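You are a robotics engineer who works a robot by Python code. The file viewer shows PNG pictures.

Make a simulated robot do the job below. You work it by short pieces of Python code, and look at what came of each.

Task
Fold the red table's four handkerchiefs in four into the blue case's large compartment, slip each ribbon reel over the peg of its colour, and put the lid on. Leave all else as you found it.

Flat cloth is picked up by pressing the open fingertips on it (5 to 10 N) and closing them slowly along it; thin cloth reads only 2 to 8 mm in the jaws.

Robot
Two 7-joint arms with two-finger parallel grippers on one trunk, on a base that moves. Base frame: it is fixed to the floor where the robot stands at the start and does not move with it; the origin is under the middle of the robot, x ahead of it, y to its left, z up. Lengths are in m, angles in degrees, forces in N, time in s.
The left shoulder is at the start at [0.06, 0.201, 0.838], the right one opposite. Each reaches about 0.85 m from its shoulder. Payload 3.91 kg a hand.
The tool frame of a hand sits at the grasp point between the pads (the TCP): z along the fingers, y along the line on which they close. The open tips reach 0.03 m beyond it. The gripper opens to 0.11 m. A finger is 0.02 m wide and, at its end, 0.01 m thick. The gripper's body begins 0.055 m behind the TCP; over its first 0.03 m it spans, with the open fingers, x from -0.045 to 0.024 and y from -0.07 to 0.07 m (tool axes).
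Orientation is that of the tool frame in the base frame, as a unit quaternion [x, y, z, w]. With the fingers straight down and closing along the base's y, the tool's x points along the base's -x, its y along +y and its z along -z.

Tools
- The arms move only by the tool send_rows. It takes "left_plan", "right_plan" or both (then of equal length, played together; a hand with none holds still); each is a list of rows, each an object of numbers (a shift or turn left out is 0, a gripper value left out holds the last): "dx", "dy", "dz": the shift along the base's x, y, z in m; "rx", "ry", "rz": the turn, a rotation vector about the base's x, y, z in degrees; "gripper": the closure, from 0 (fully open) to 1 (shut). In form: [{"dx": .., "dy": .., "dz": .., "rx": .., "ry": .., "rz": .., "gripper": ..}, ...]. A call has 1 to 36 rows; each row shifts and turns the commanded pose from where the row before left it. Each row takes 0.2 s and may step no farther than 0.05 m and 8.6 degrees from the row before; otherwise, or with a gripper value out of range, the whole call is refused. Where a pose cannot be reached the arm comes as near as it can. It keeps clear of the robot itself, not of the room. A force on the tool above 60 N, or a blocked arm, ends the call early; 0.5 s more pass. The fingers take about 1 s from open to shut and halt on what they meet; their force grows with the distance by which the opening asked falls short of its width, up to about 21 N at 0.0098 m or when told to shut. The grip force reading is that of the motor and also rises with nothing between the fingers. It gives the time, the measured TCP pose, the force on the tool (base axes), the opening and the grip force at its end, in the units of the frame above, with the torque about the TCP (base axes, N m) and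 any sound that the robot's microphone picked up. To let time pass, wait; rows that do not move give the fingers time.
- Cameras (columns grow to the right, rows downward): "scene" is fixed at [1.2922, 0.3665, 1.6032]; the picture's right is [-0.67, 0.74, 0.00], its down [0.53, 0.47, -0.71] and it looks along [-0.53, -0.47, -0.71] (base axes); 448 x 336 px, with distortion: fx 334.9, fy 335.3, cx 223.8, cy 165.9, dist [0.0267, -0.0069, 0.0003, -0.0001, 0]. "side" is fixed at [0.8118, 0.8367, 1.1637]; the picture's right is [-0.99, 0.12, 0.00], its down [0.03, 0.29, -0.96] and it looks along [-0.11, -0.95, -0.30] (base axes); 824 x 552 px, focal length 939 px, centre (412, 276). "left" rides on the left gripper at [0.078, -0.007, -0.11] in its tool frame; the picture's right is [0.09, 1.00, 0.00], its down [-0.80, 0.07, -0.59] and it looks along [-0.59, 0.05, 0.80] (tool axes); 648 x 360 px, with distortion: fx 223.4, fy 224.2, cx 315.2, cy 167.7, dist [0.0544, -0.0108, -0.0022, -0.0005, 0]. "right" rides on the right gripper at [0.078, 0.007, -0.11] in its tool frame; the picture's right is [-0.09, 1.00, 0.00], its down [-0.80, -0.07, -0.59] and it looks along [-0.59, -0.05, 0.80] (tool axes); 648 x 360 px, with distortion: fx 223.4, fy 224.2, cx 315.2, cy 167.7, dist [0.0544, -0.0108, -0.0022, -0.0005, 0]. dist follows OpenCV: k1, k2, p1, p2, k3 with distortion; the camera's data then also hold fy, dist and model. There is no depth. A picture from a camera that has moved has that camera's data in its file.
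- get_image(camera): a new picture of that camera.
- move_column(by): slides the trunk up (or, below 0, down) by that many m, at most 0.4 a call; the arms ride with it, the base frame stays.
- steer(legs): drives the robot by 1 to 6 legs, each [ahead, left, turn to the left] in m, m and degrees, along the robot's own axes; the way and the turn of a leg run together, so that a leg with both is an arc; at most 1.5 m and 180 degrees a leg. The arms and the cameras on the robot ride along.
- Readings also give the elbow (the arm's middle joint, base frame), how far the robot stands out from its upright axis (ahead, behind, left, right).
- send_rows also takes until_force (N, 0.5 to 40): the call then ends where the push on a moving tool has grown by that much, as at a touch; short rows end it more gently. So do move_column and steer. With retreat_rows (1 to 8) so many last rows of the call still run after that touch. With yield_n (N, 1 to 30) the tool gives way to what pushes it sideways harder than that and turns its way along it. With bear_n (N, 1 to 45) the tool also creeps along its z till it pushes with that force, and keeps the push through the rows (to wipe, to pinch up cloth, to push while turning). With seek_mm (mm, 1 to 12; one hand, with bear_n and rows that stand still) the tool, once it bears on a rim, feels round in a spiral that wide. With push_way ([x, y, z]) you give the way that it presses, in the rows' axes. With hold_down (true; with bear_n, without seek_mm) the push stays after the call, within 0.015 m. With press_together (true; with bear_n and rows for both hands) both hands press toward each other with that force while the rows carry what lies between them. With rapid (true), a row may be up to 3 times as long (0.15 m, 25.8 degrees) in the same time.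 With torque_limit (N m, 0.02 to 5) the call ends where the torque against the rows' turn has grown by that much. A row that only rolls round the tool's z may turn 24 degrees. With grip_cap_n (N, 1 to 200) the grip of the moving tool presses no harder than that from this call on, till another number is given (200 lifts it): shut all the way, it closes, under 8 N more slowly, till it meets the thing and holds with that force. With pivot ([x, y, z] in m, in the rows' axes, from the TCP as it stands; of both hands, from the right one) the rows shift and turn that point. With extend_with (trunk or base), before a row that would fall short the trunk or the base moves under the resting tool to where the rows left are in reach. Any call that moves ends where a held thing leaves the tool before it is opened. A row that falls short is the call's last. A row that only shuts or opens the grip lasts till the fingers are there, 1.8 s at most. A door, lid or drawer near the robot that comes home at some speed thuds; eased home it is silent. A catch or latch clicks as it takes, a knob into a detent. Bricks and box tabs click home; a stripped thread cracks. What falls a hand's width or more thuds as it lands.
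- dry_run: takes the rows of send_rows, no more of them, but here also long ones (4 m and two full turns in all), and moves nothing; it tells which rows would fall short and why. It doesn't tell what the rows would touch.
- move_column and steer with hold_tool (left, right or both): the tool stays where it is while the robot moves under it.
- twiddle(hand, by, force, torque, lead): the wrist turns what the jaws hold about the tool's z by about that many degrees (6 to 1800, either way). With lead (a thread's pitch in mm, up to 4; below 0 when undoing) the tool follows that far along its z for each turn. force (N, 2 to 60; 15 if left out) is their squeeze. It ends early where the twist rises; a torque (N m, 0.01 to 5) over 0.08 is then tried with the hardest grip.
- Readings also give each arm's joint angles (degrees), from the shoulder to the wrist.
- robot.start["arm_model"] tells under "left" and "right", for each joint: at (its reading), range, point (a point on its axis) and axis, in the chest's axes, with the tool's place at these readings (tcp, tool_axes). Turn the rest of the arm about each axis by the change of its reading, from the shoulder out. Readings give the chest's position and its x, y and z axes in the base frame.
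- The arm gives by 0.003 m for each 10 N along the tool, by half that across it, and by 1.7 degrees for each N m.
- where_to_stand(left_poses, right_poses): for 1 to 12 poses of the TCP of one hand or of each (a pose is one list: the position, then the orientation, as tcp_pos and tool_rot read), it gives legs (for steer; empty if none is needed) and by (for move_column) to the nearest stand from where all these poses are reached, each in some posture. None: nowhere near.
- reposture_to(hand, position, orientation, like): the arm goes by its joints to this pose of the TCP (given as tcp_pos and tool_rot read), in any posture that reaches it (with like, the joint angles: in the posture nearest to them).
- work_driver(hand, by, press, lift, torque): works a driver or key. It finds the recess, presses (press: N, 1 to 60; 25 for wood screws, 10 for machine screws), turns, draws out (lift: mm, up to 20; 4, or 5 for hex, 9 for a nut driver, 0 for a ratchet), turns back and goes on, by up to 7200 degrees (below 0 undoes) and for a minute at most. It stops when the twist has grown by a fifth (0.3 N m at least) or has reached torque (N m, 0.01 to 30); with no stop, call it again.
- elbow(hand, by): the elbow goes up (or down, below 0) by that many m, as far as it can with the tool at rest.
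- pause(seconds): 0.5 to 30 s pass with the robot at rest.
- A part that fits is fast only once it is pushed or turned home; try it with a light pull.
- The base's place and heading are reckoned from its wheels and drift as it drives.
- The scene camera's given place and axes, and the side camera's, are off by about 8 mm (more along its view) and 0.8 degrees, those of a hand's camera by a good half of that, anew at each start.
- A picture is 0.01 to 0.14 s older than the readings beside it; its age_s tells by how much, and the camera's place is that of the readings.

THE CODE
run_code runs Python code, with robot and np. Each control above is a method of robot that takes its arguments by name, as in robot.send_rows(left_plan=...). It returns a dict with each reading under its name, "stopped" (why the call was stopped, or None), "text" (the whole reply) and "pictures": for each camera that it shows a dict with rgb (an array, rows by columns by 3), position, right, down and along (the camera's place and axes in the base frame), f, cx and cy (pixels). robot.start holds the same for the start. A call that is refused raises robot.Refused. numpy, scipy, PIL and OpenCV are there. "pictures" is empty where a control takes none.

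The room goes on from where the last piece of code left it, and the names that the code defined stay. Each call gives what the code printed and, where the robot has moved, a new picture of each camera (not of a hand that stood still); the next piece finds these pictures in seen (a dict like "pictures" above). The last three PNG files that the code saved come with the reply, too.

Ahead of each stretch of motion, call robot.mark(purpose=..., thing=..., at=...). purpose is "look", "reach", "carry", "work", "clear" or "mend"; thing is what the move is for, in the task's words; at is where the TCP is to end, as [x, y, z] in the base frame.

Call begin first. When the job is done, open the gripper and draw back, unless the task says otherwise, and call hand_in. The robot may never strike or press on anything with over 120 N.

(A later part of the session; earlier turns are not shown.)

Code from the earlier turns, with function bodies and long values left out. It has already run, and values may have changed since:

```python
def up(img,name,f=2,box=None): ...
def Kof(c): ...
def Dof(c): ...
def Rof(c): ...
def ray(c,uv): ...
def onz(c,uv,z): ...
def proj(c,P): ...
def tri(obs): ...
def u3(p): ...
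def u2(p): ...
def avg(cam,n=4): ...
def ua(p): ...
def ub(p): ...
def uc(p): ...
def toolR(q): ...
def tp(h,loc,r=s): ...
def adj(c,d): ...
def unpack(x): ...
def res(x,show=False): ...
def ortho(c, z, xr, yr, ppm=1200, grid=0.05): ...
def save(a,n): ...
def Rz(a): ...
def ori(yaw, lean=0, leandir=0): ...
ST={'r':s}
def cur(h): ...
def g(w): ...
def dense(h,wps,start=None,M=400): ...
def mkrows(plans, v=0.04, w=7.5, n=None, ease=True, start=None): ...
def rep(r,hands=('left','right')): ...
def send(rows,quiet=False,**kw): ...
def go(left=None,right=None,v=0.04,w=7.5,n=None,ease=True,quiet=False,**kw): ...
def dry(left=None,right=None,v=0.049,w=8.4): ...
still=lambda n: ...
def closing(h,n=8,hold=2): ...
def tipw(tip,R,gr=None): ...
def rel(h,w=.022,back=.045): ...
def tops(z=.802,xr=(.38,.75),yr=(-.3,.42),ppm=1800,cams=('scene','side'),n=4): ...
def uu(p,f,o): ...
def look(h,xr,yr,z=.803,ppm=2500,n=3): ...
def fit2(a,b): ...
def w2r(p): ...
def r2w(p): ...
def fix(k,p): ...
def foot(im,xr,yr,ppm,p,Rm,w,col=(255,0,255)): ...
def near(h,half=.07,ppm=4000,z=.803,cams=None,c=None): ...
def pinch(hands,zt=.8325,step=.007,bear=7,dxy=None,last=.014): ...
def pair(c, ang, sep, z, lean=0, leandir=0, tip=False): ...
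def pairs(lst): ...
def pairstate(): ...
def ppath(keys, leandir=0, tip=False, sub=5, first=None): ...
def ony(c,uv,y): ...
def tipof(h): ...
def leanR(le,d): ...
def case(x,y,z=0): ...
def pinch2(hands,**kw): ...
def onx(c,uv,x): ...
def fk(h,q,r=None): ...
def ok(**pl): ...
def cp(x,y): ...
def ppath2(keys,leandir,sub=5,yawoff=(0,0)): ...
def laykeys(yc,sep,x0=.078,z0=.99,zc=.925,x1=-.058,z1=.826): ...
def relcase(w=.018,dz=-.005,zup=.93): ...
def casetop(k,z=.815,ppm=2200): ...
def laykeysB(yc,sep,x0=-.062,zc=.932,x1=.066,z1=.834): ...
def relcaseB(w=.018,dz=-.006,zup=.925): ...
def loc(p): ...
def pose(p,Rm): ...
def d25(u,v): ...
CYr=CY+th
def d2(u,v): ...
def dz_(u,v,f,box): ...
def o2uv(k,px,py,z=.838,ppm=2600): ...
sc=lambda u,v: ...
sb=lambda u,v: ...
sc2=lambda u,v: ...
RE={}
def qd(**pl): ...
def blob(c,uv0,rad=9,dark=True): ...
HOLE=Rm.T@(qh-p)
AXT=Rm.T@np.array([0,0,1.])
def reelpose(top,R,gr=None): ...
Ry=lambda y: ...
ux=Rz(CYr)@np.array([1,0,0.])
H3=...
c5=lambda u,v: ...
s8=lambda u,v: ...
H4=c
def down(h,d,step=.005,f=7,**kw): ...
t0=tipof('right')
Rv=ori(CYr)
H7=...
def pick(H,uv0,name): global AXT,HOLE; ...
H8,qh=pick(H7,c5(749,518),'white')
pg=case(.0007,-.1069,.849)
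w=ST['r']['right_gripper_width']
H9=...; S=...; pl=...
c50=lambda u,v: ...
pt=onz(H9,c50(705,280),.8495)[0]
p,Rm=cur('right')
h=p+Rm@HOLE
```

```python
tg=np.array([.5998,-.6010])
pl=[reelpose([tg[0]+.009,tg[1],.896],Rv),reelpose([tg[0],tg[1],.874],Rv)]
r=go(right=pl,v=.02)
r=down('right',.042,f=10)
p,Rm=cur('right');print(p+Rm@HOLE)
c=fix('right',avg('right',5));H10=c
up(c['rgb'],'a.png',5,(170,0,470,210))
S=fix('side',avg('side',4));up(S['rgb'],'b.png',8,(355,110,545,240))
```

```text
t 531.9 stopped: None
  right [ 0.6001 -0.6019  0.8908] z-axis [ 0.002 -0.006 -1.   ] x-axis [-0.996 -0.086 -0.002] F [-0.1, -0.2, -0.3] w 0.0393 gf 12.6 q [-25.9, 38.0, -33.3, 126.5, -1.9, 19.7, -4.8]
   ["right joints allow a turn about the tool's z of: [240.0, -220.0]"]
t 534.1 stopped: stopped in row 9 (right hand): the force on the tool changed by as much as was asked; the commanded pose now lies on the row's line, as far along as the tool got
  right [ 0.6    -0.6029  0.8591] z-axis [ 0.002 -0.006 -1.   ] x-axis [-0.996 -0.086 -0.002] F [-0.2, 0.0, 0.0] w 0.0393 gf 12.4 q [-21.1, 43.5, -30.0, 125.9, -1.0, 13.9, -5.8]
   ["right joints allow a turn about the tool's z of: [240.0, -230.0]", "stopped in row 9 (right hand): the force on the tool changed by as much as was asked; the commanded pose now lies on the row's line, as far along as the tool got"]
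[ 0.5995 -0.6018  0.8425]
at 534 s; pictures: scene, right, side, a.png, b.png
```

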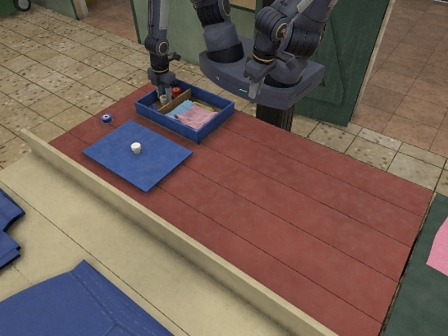

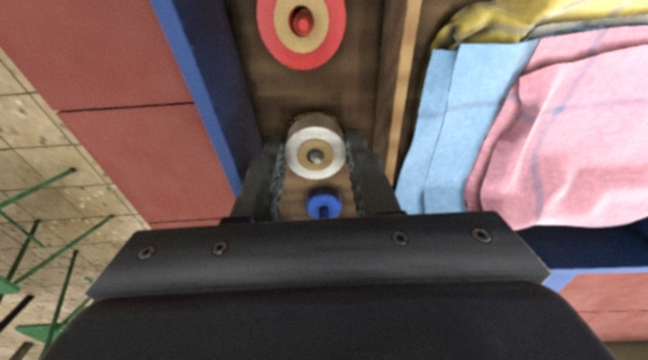

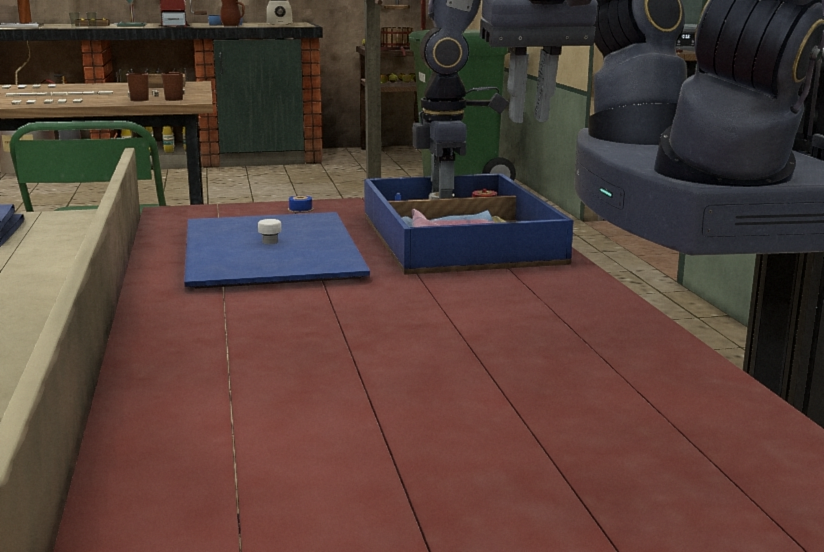

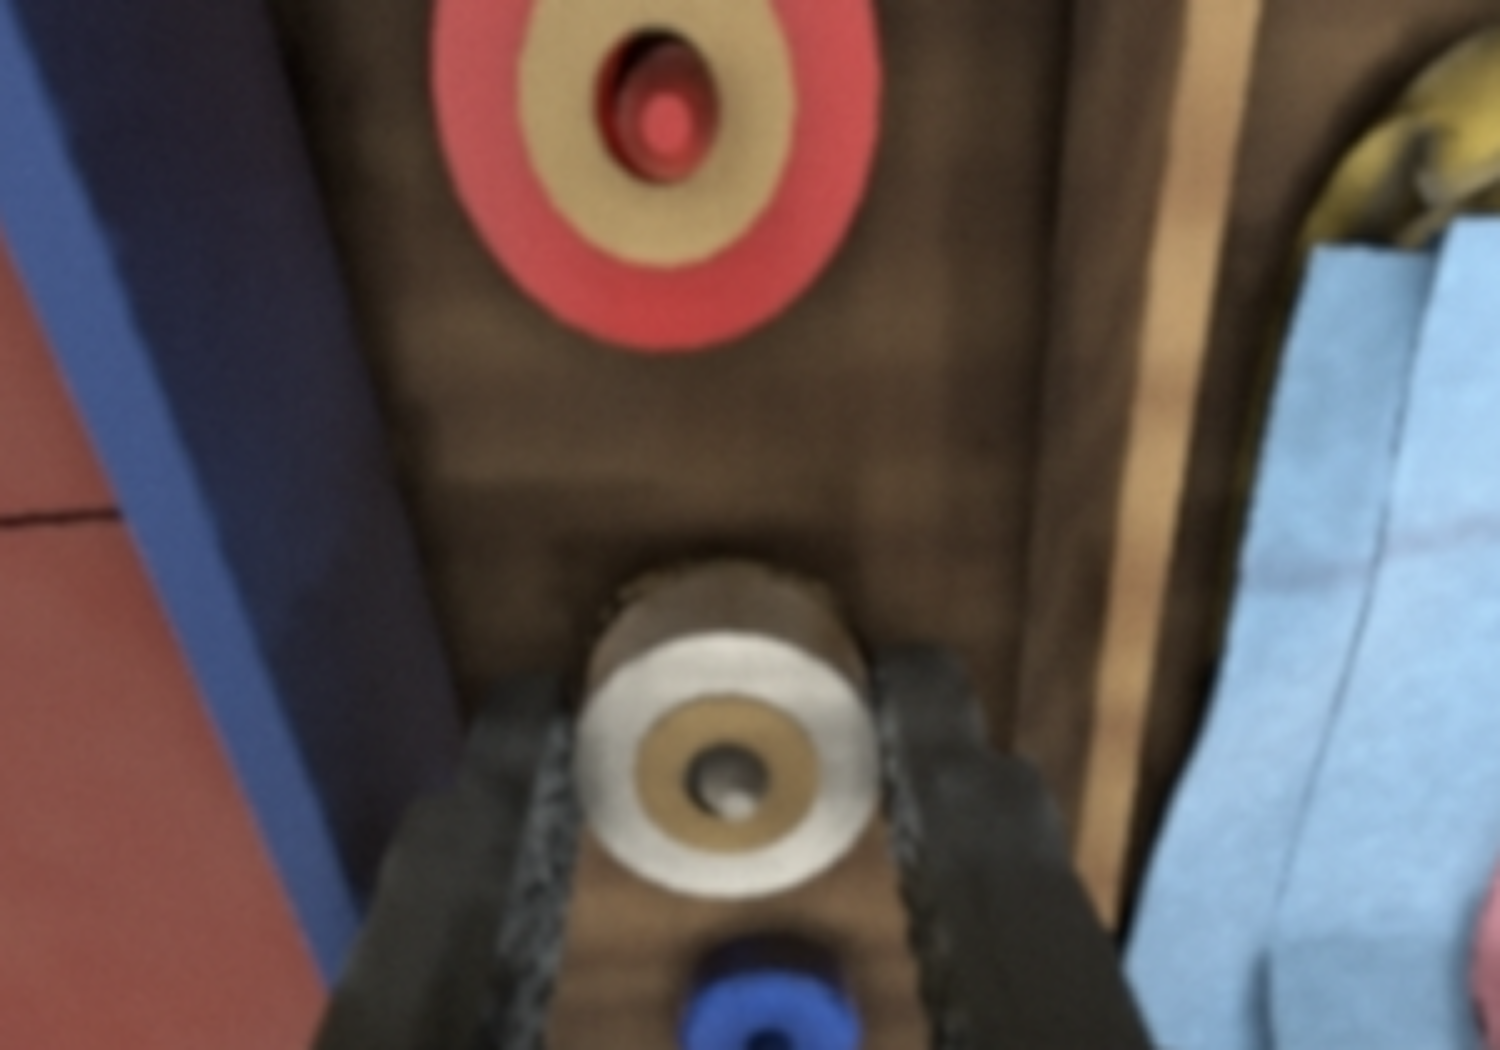

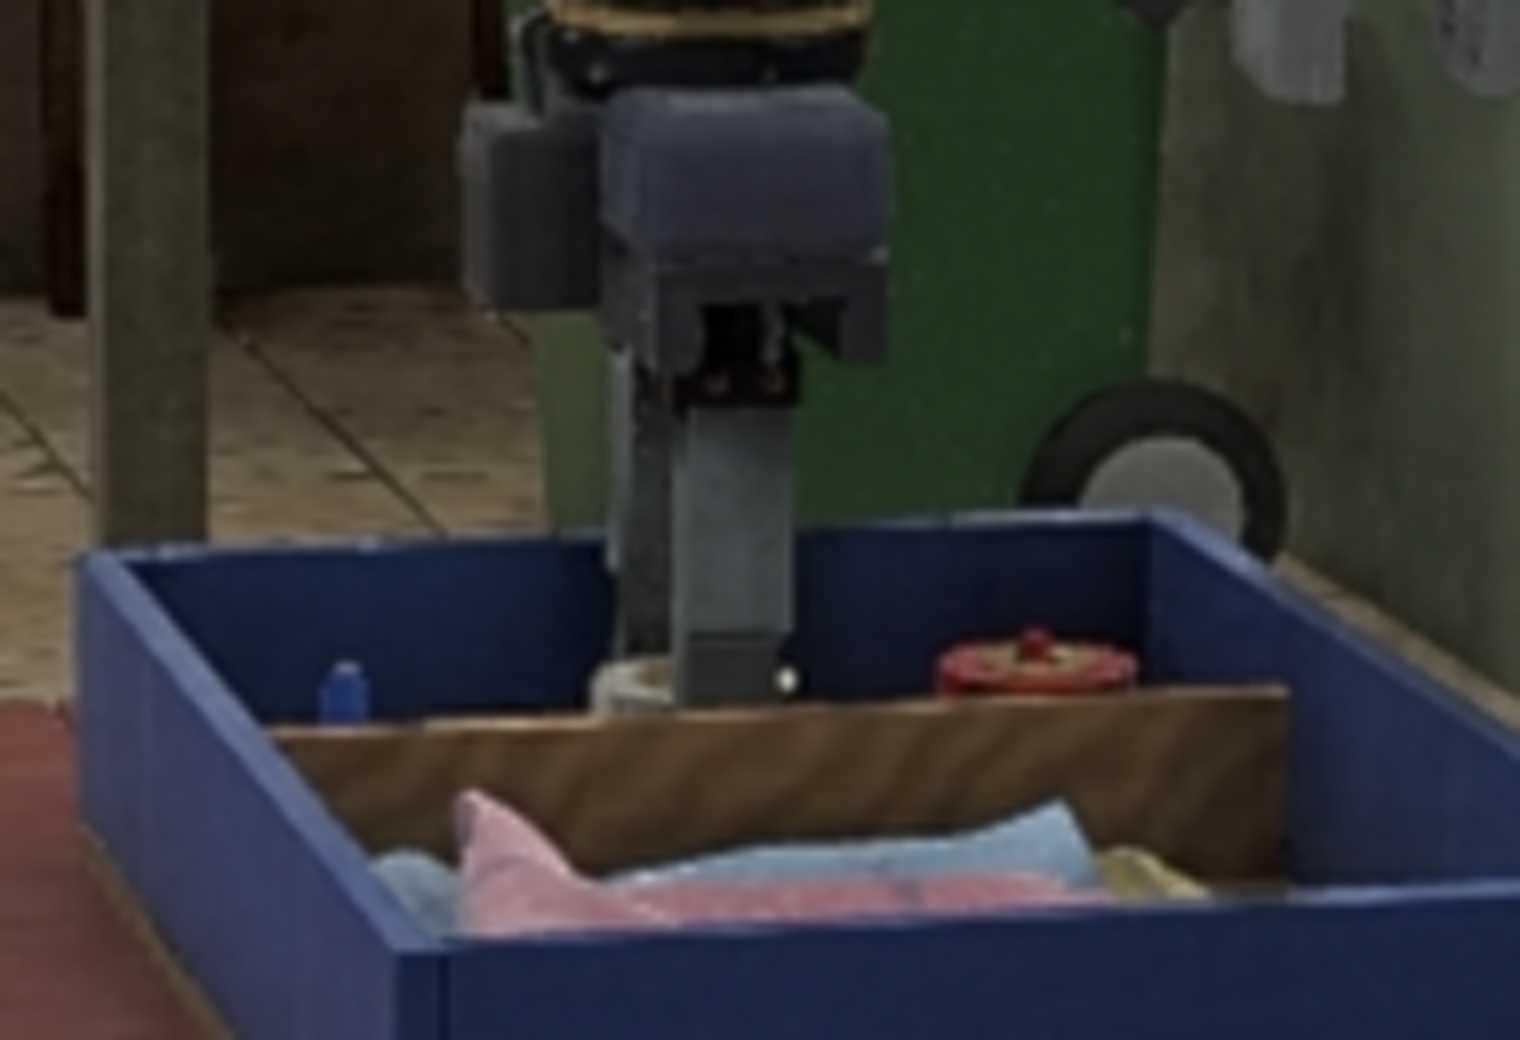

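```python
for z in (.812,.817,.822): print(z,loc(onz(H10,c50(768,972),z)[0]),loc(onz(H10,c50(683,1030),z)[0]),loc(onz(H10,c50(860,1025),z)[0]))
t0=tipof('right');w=RE['blue']+np.array([.001,.004,0])
pl=[tipw(t0+np.array([0,0,.022]),Rv,g(.046)),tipw(t0+np.array([.018,-.001,.058]),Rv,g(.052)),tipw([.70,-.64,.905],Rv,g(.062)),tipw([.785,-.685,.888],Rv,g(.066)),tipw([w[0],w[1],.853],Rv,g(.066))]
if ok(right=pl):
    robot.mark(purpose='clear',thing='white ribbon reel',at=list(map(float,pl[1][0])))
    r=send({'right':[dict(gripper=g(.046))]})
    robot.mark(purpose='reach',thing='blue ribbon reel',at=[float(w[0]),float(w[1]),.837])
    r=go(right=pl,v=.038)
    H11=fix('right',avg('right',5))
    up(H11['rgb'],'b.png',5,(170,20,470,230))
    S=fix('side',avg('side',4));up(S['rgb'],'c.png',8,(355,140,545,240))
```

```text
0.812 [ 0.0627 -0.1058  0.812 ] [ 0.0764 -0.1231  0.812 ] [ 0.0778 -0.0891  0.812 ]
0.817 [ 0.058  -0.1055  0.817 ] [ 0.0713 -0.1223  0.817 ] [ 0.0726 -0.0895  0.817 ]
0.822 [ 0.0534 -0.1053  0.822 ] [ 0.0662 -0.1215  0.822 ] [ 0.0675 -0.0898  0.822 ]
every row is in reach
t 535.0 stopped: None
  right [ 0.6002 -0.6022  0.8589] z-axis [ 0.    -0.008 -1.   ] x-axis [-0.996 -0.086  0.   ] F [-0.1, 0.1, -0.2] w 0.0462 gf 0.0 q [-21.2, 43.7, -30.0, 125.8, -0.9, 14.0, -5.7]
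   ["right joints allow a turn about the tool's z of: [240.0, -230.0]"]
t 537.5 stopped: None
  right [ 0.821  -0.7009  0.8826] z-axis [ 0.002  0.004 -1.   ] x-axis [-0.996 -0.086 -0.002] F [-0.4, 0.0, -0.1] w 0.0663 gf 0.1 q [-2.3, 56.2, -25.3, 72.1, 1.9, 50.1, -18.1]
   ["right joints allow a turn about the tool's z of: [220.0, -180.0]"]
at 537 s; pictures: scene, right, side, b.png, c.png
```

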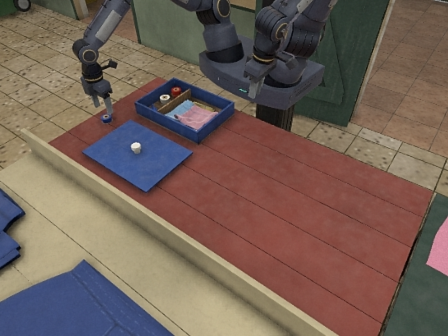

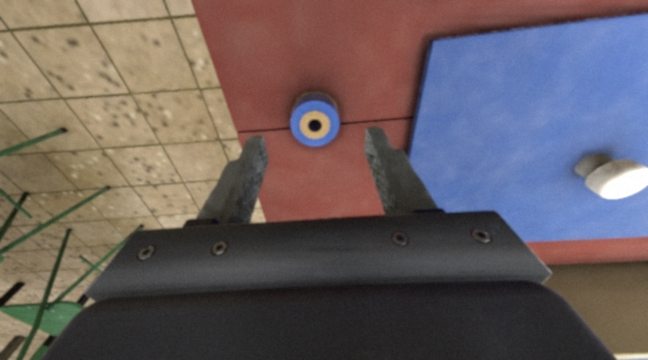

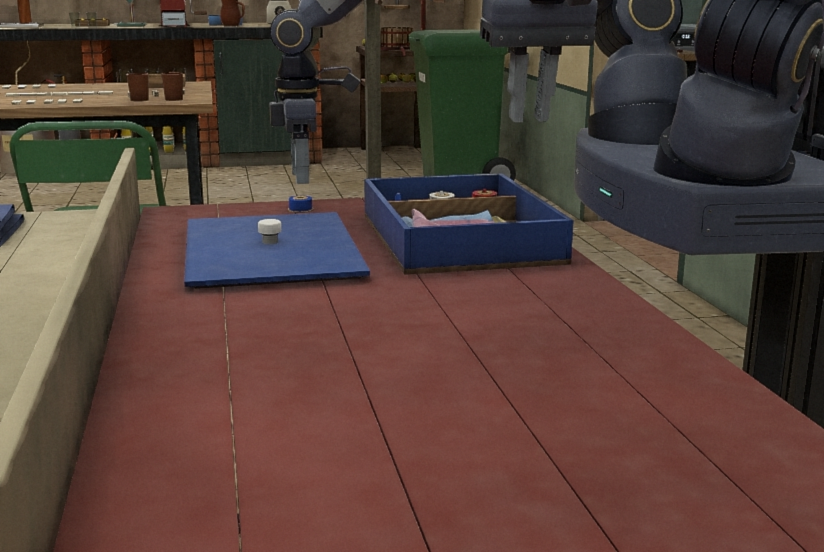

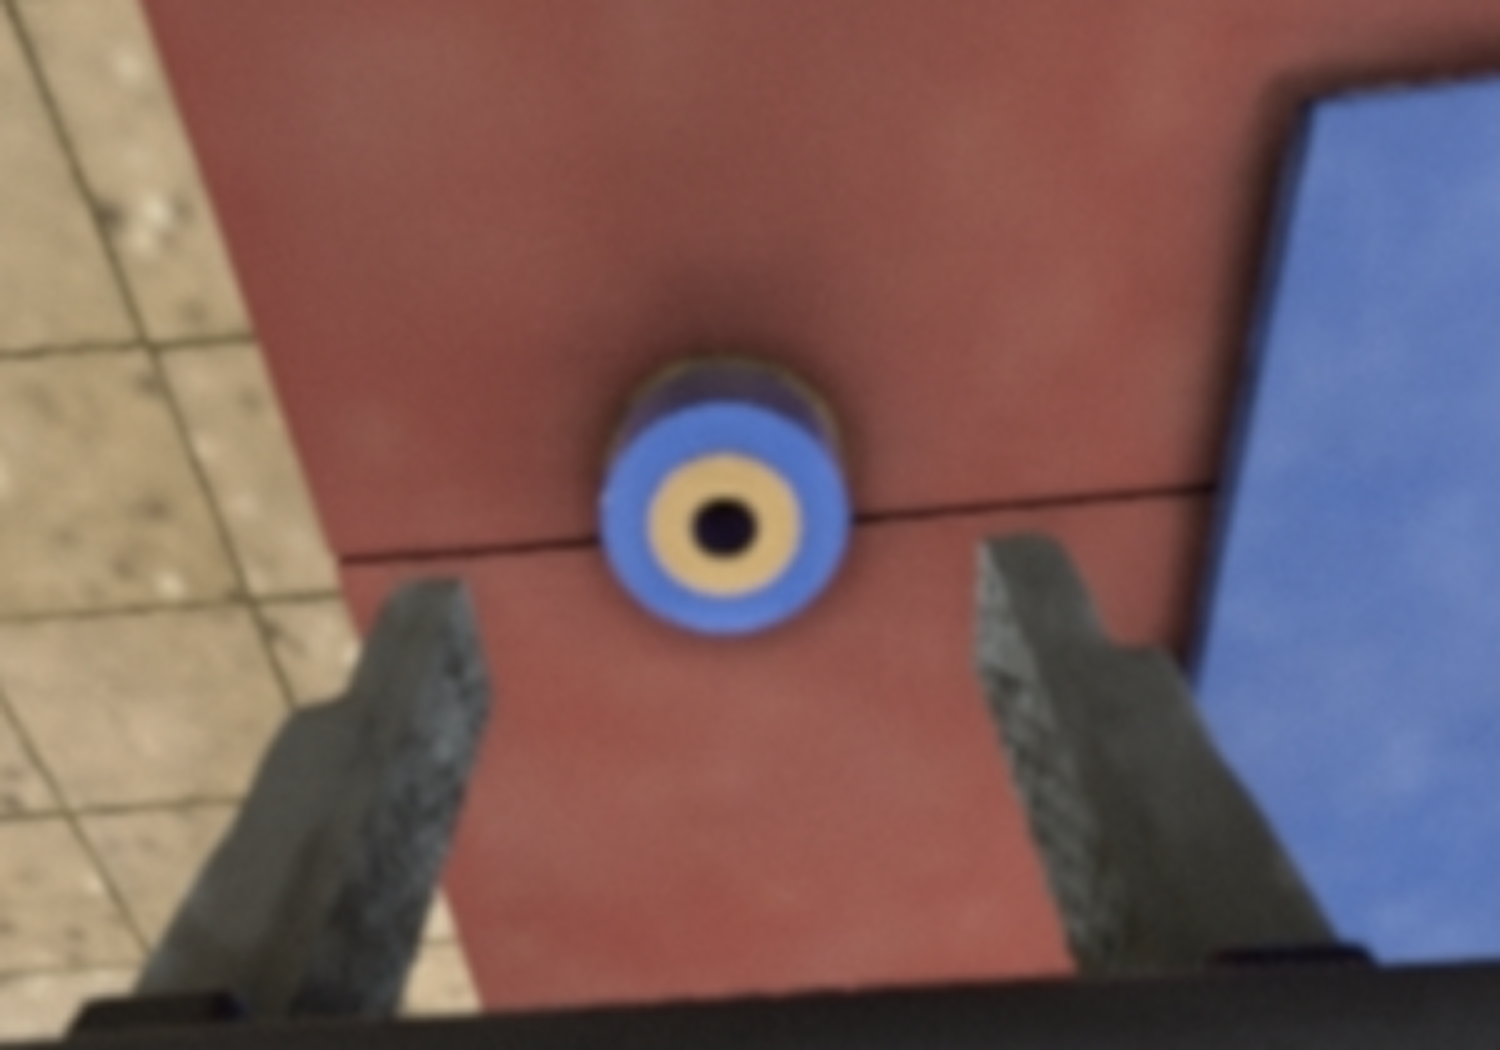

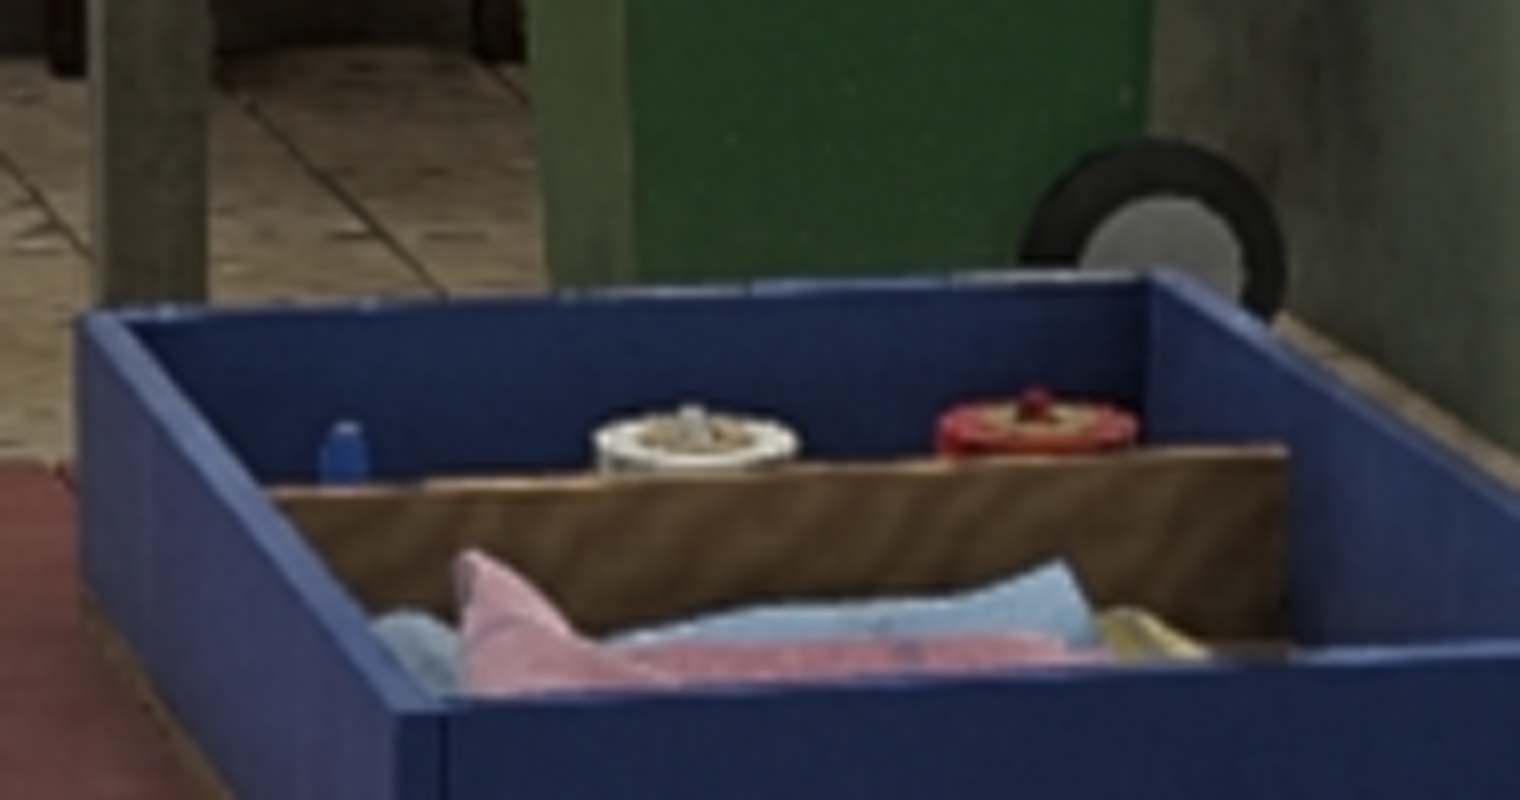

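```python
H12,qh=pick(H11,c5(724,528),'blue')
pg=case(.0695,-.1063,.849)
w=ST['r']['right_gripper_width']
if .035<w<.042:
    end=np.r_[(pg+.035*ux)[:2]+np.array([0,-.006]),.908]
    pl=[reelpose([qh[0]-.004,qh[1]+.003,.86],Rv),reelpose([.785,-.668,.902],Rv),reelpose([.74,-.622,.914],Rv),reelpose(end,Rv)]
    fin=[reelpose([pg[0],pg[1],.875],Rv),reelpose([pg[0],pg[1],.835],Rv)]
    if ok(right=pl+fin):
        robot.mark(purpose='carry',thing='blue ribbon reel',at=list(map(float,reelpose([pg[0],pg[1],.842],Rv)[0])))
        r=go(right=pl,v=.035)
        H13=fix('right',avg('right',5));up(H13['rgb'],'b.png',5,(170,0,470,210))
        S=fix('side',avg('side',4));up(S['rgb'],'c.png',8,(335,110,525,240))
```

```text
blue [ 0.8209 -0.7001  0.821 ] 6.19020903038299
every row is in reach
t 538.9 stopped: None
  right [ 0.821  -0.7021  0.837 ] z-axis [ 0.    -0.002 -1.   ] x-axis [-0.996 -0.09   0.   ] F [-0.3, 0.0, -0.1] w 0.0537 gf 0.0 q [0.0, 61.4, -24.4, 71.0, 2.1, 45.7, -18.5]
   ["right joints allow a turn about the tool's z of: [220.0, -180.0]"]
t 540.5 stopped: None
  right [ 0.8213 -0.7019  0.8378] z-axis [-0.004 -0.002 -1.   ] x-axis [-0.996 -0.09   0.004] F [-0.2, 0.2, -0.1] w 0.0393 gf 12.0 q [0.0, 61.4, -24.4, 70.7, 2.1, 46.1, -18.4]
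   ["right joints allow a turn about the tool's z of: [220.0, -180.0]"]
hole (np.float64(315.1008331553087), np.float64(157.81986193604524)) 7.581922338530616 [ 0.8229 -0.7009  0.821 ] [-0.0017  0.0009  0.0168] [ 0.004 -0.002 -1.   ]
every row is in reach
t 542.5 stopped: None
  right [ 0.7013 -0.598   0.9242] z-axis [ 0.004  0.004 -1.   ] x-axis [-0.996 -0.09  -0.004] F [-0.2, 0.1, -0.2] w 0.0393 gf 11.9 q [-23.6, 41.3, -30.9, 105.4, -0.1, 37.1, -6.1]
   ["right joints allow a turn about the tool's z of: [230.0, -210.0]"]
at 542 s; pictures: scene, right, side, b.png, c.png
```

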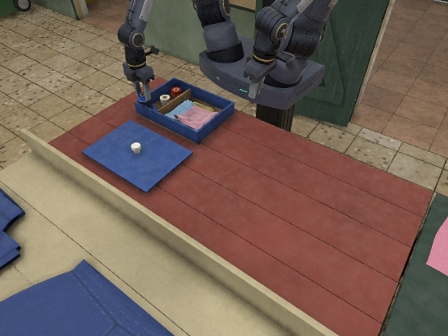

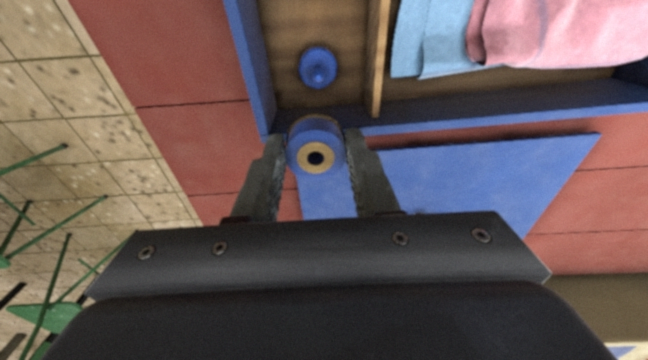

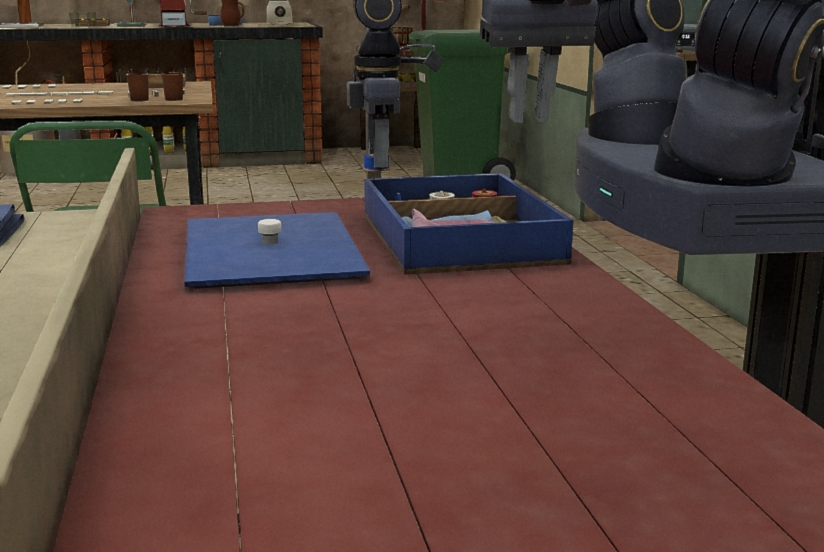

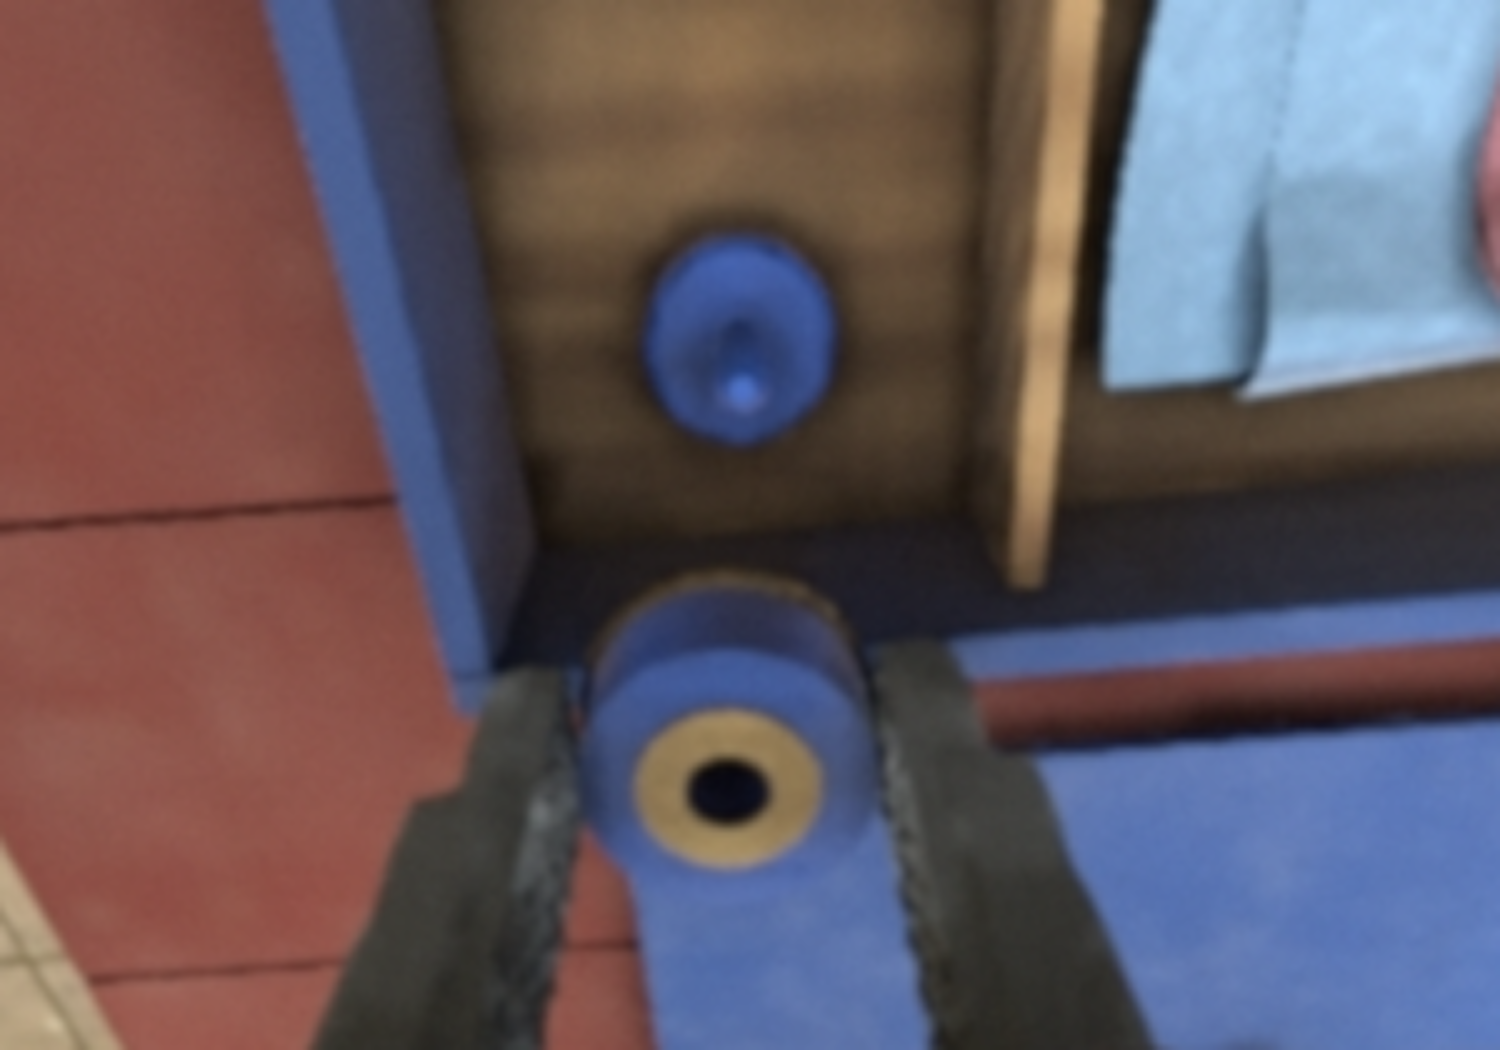

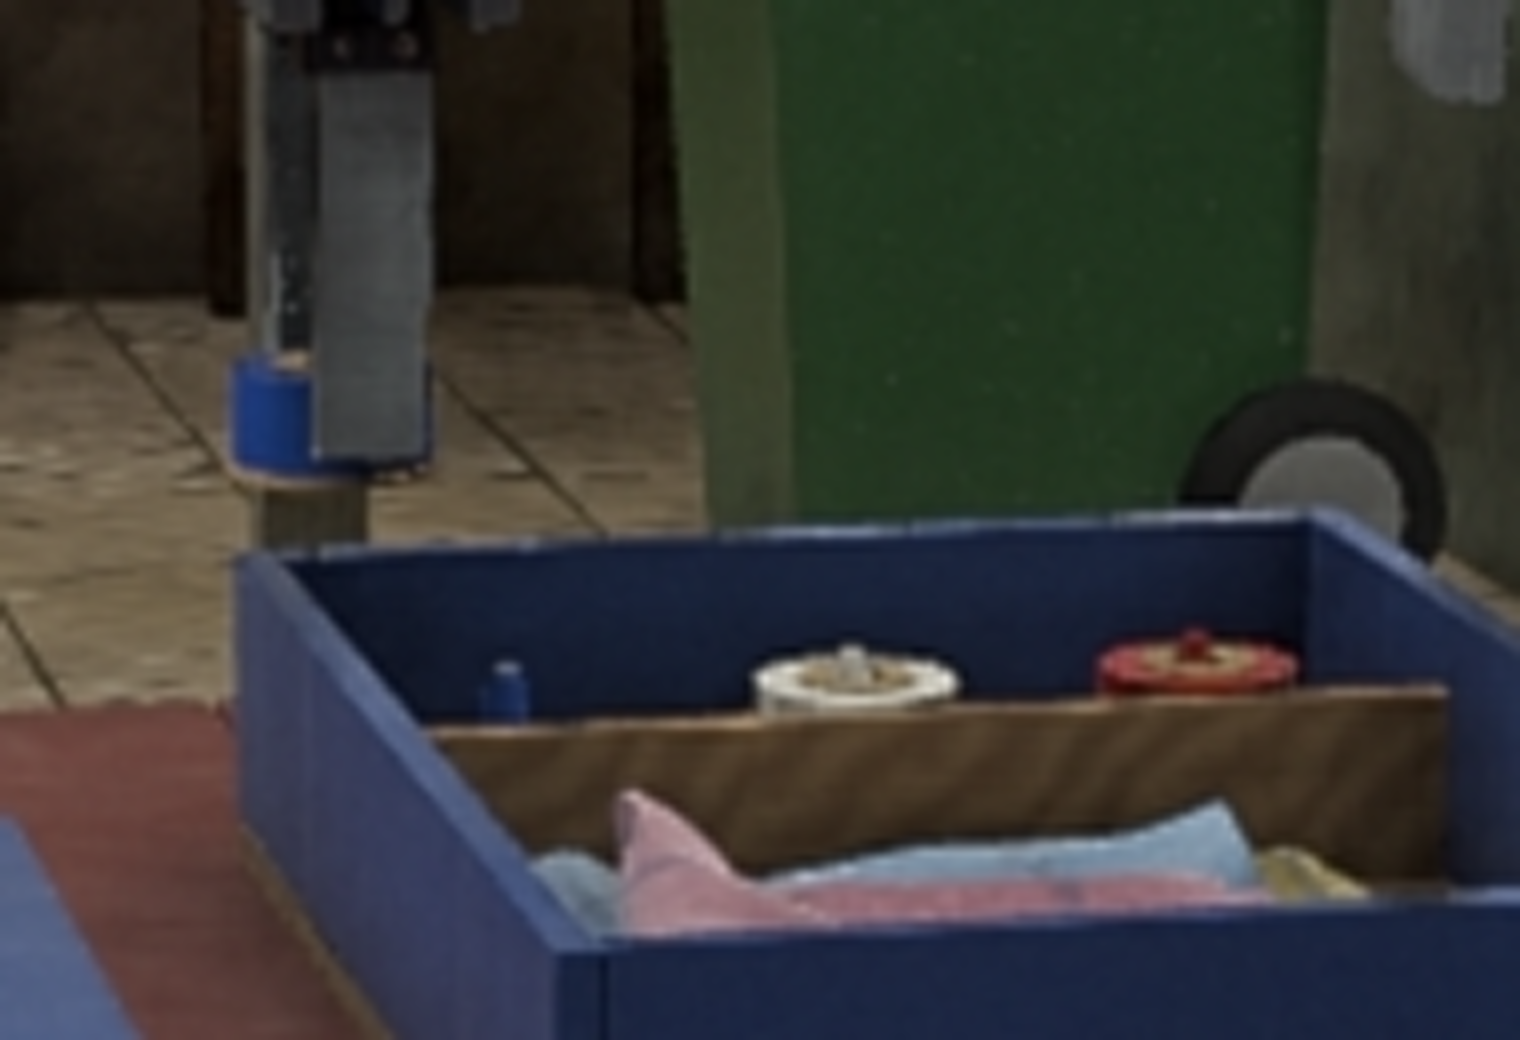

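```python
pt=onz(H13,c50(741,390),.8495)[0];print('tip',pt.round(4),loc(pt))
p,Rm=cur('right');h=p+Rm@HOLE;print(h)
s8b=lambda u,v: dz_(u,v,8,(335,110))
a=ony(S,s8b(331,462),h[1])[0];b=ony(S,s8b(507,661),pt[1])[0];print('side: reel',a,'peg',b)
xs=h[0]+(b[0]-a[0]);print('x by side',xs)
if abs(xs-pt[0])<.002:
    tg=np.array([(xs+pt[0])/2,pt[1]+.0002])
    pl=[reelpose([tg[0]+.006,tg[1]-.0005,.895],Rv),reelpose([tg[0],tg[1],.874],Rv)]
    r=go(right=pl,v=.02)
    r=down('right',.040,f=7)
    p,Rm=cur('right');print(p+Rm@HOLE)
    H14=fix('right',avg('right',5))
    up(H14['rgb'],'a.png',5,(170,0,470,210))
    S=fix('side',avg('side',4));up(S['rgb'],'b.png',8,(355,110,545,240))
```

```text
tip [ 0.6686 -0.5948  0.8495] [ 0.0693 -0.1064  0.8495]
[ 0.703  -0.5969  0.9074]
side: reel [ 0.7026 -0.5969  0.8894] peg [ 0.6688 -0.5948  0.85  ]
x by side 0.6692284108549909
t 543.9 stopped: None
  right [ 0.6674 -0.5959  0.8907] z-axis [-0.004 -0.002 -1.   ] x-axis [-0.996 -0.09   0.004] F [-0.3, 0.1, -0.1] w 0.0393 gf 12.6 q [-22.8, 43.2, -30.2, 112.5, 0.0, 28.5, -5.8]
   ["right joints allow a turn about the tool's z of: [230.0, -220.0]"]
t 546.0 stopped: stopped in row 8 (right hand): the force on the tool changed by as much as was asked; the commanded pose now lies on the row's line, as far along as the tool got
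  right [ 0.6676 -0.5966  0.8591] z-axis [-0.004 -0.002 -1.   ] x-axis [-0.996 -0.09   0.004] F [0.2, 0.2, -0.2] w 0.0393 gf 12.5 q [-19.4, 47.8, -28.1, 112.0, 0.8, 23.8, -6.5]
   ["right joints allow a turn about the tool's z of: [230.0, -220.0]", "stopped in row 8 (right hand): the force on the tool changed by as much as was asked; the commanded pose now lies on the row's line, as far along as the tool got"]
[ 0.6692 -0.5956  0.8423]
at 546 s; pictures: scene, right, side, a.png, b.png
```

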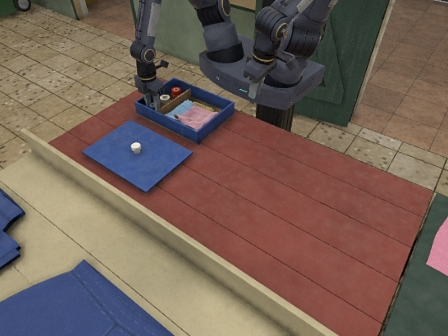

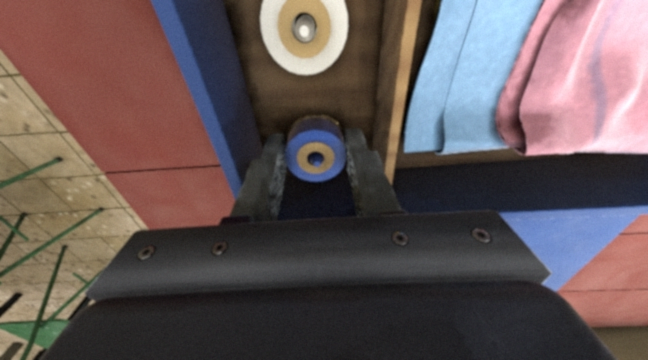

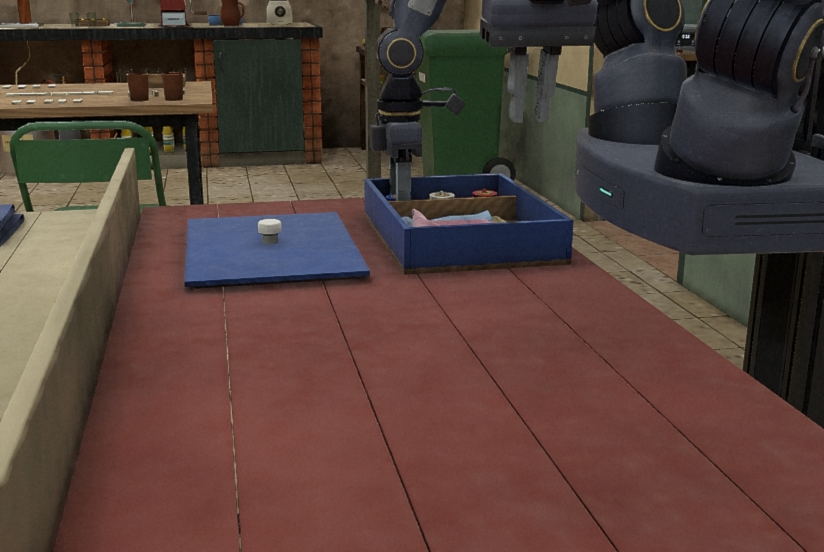

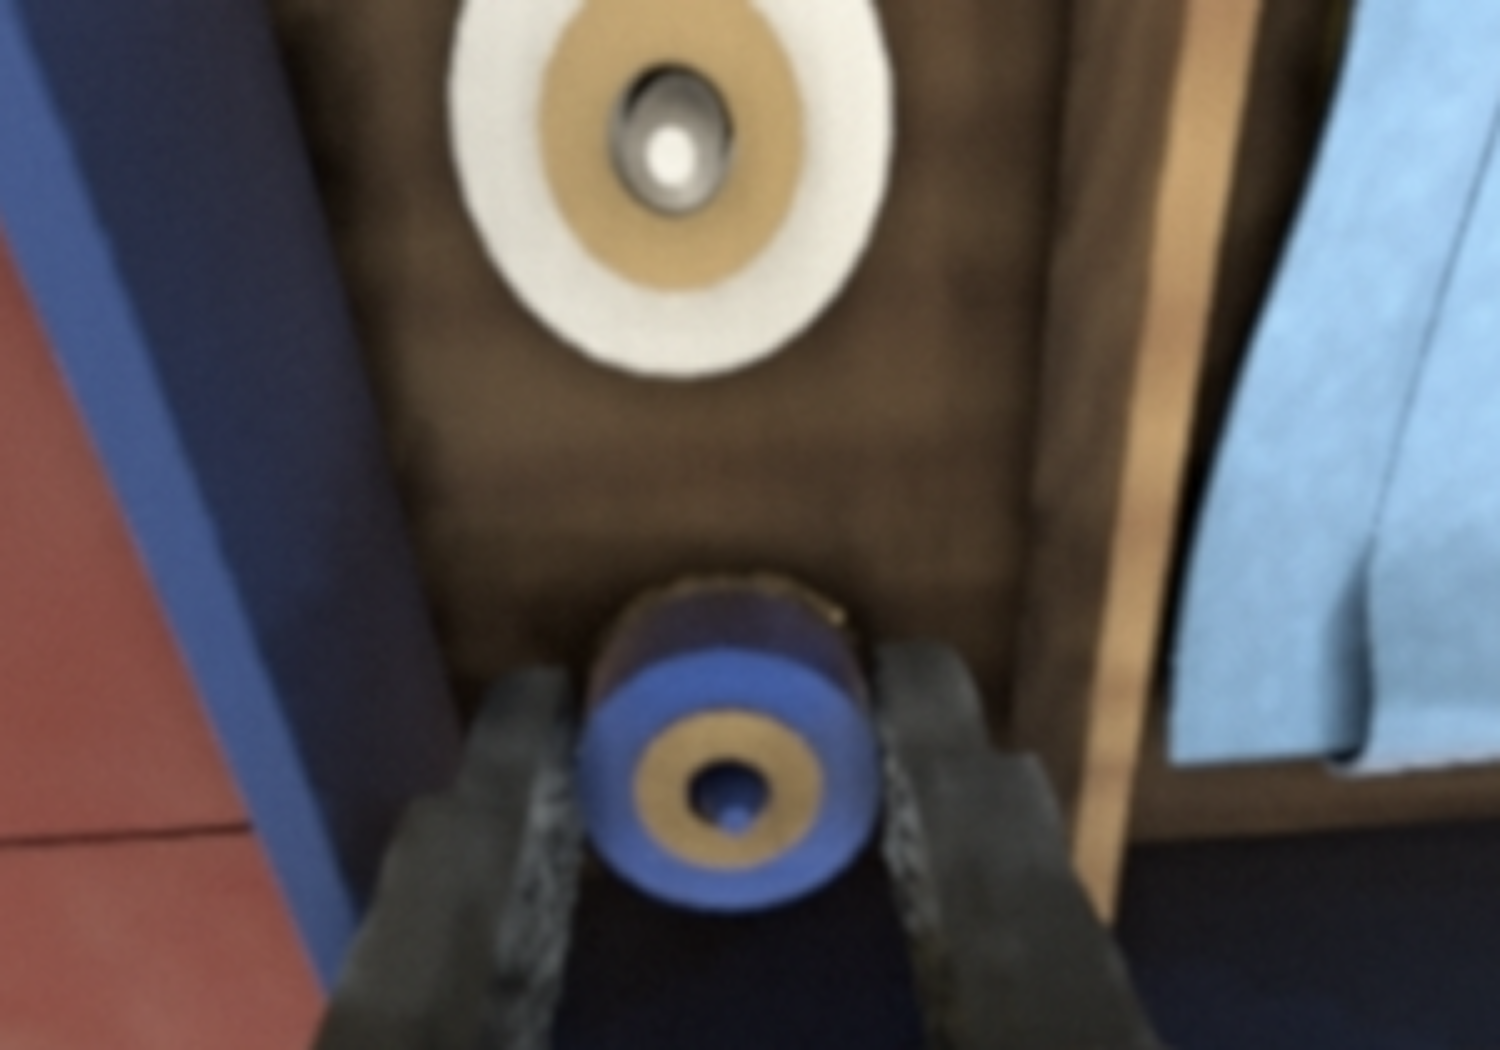

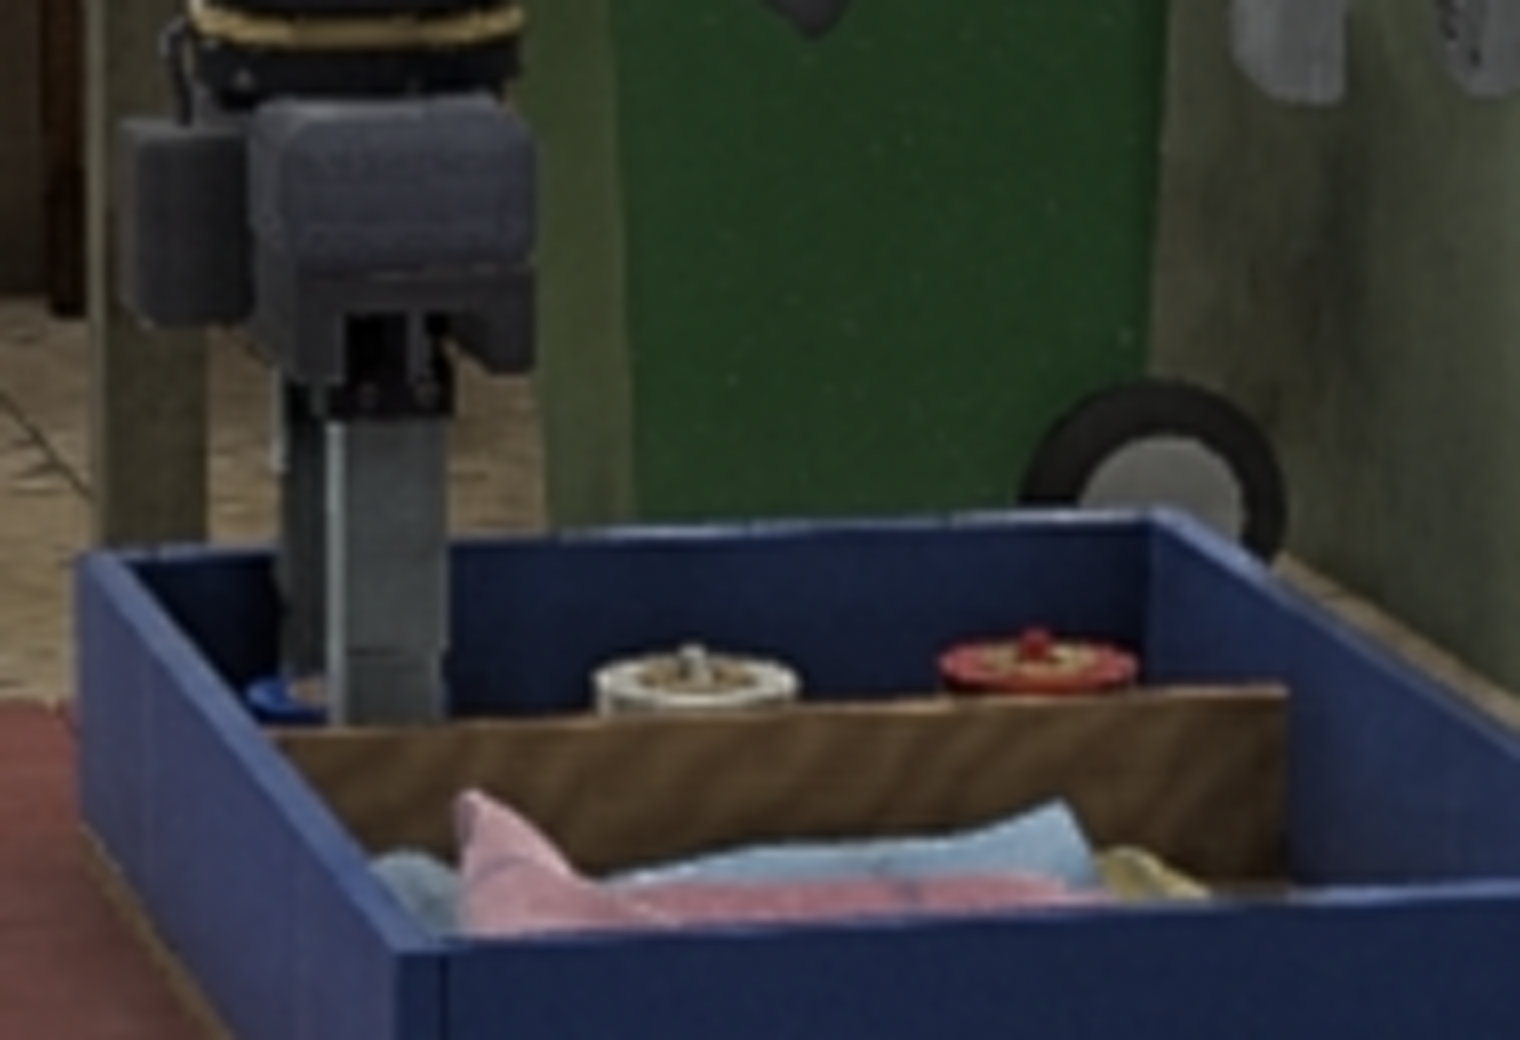

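```python
t0=tipof('right');kn=RE['knob']+np.array([0,.003,0])
pl=[tipw(t0+np.array([0,0,.022]),Rv,g(.046)),tipw(t0+np.array([.014,.010,.058]),Rv,g(.052)),tipw([.755,-.535,.908],Rv,g(.06)),tipw([.83,-.475,.895],Rv,g(.062)),tipw([kn[0],kn[1],.868],Rv,g(.062))]
if ok(right=pl):
    robot.mark(purpose='clear',thing='blue ribbon reel',at=list(map(float,pl[1][0])))
    r=send({'right':[dict(gripper=g(.046))]})
    robot.mark(purpose='reach',thing='lid',at=[float(kn[0]),float(kn[1]),.856])
    r=go(right=pl,v=.038)
    H15=fix('right',avg('right',6))
    up(H15['rgb'],'a.png',2.8)
    S=fix('side',avg('side',6));up(S['rgb'],'b.png',4,(170,130,600,300))
    L1=fix('left',avg('left',6));up(L1['rgb'],'c.png',5,(200,100,540,230))
```

```text
every row is in reach
t 546.9 stopped: None
  right [ 0.6675 -0.596   0.859 ] z-axis [-0.006 -0.002 -1.   ] x-axis [-0.996 -0.09   0.006] F [-0.5, 0.1, -0.2] w 0.0462 gf 0.0 q [-19.5, 47.9, -28.1, 111.9, 0.8, 23.9, -6.5]
   ["right joints allow a turn about the tool's z of: [230.0, -220.0]"]
t 549.4 stopped: None
  right [ 0.8642 -0.4496  0.8975] z-axis [ 0.006  0.    -1.   ] x-axis [-0.996 -0.084 -0.006] F [-0.2, 0.0, -0.5] w 0.0633 gf 0.0 q [-24.5, 70.9, -24.5, 56.0, 4.3, 59.9, 7.5]
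   ["right joints allow a turn about the tool's z of: [180.0, -200.0]"]
at 549 s; pictures: scene, right, side, a.png, b.png, c.png
```

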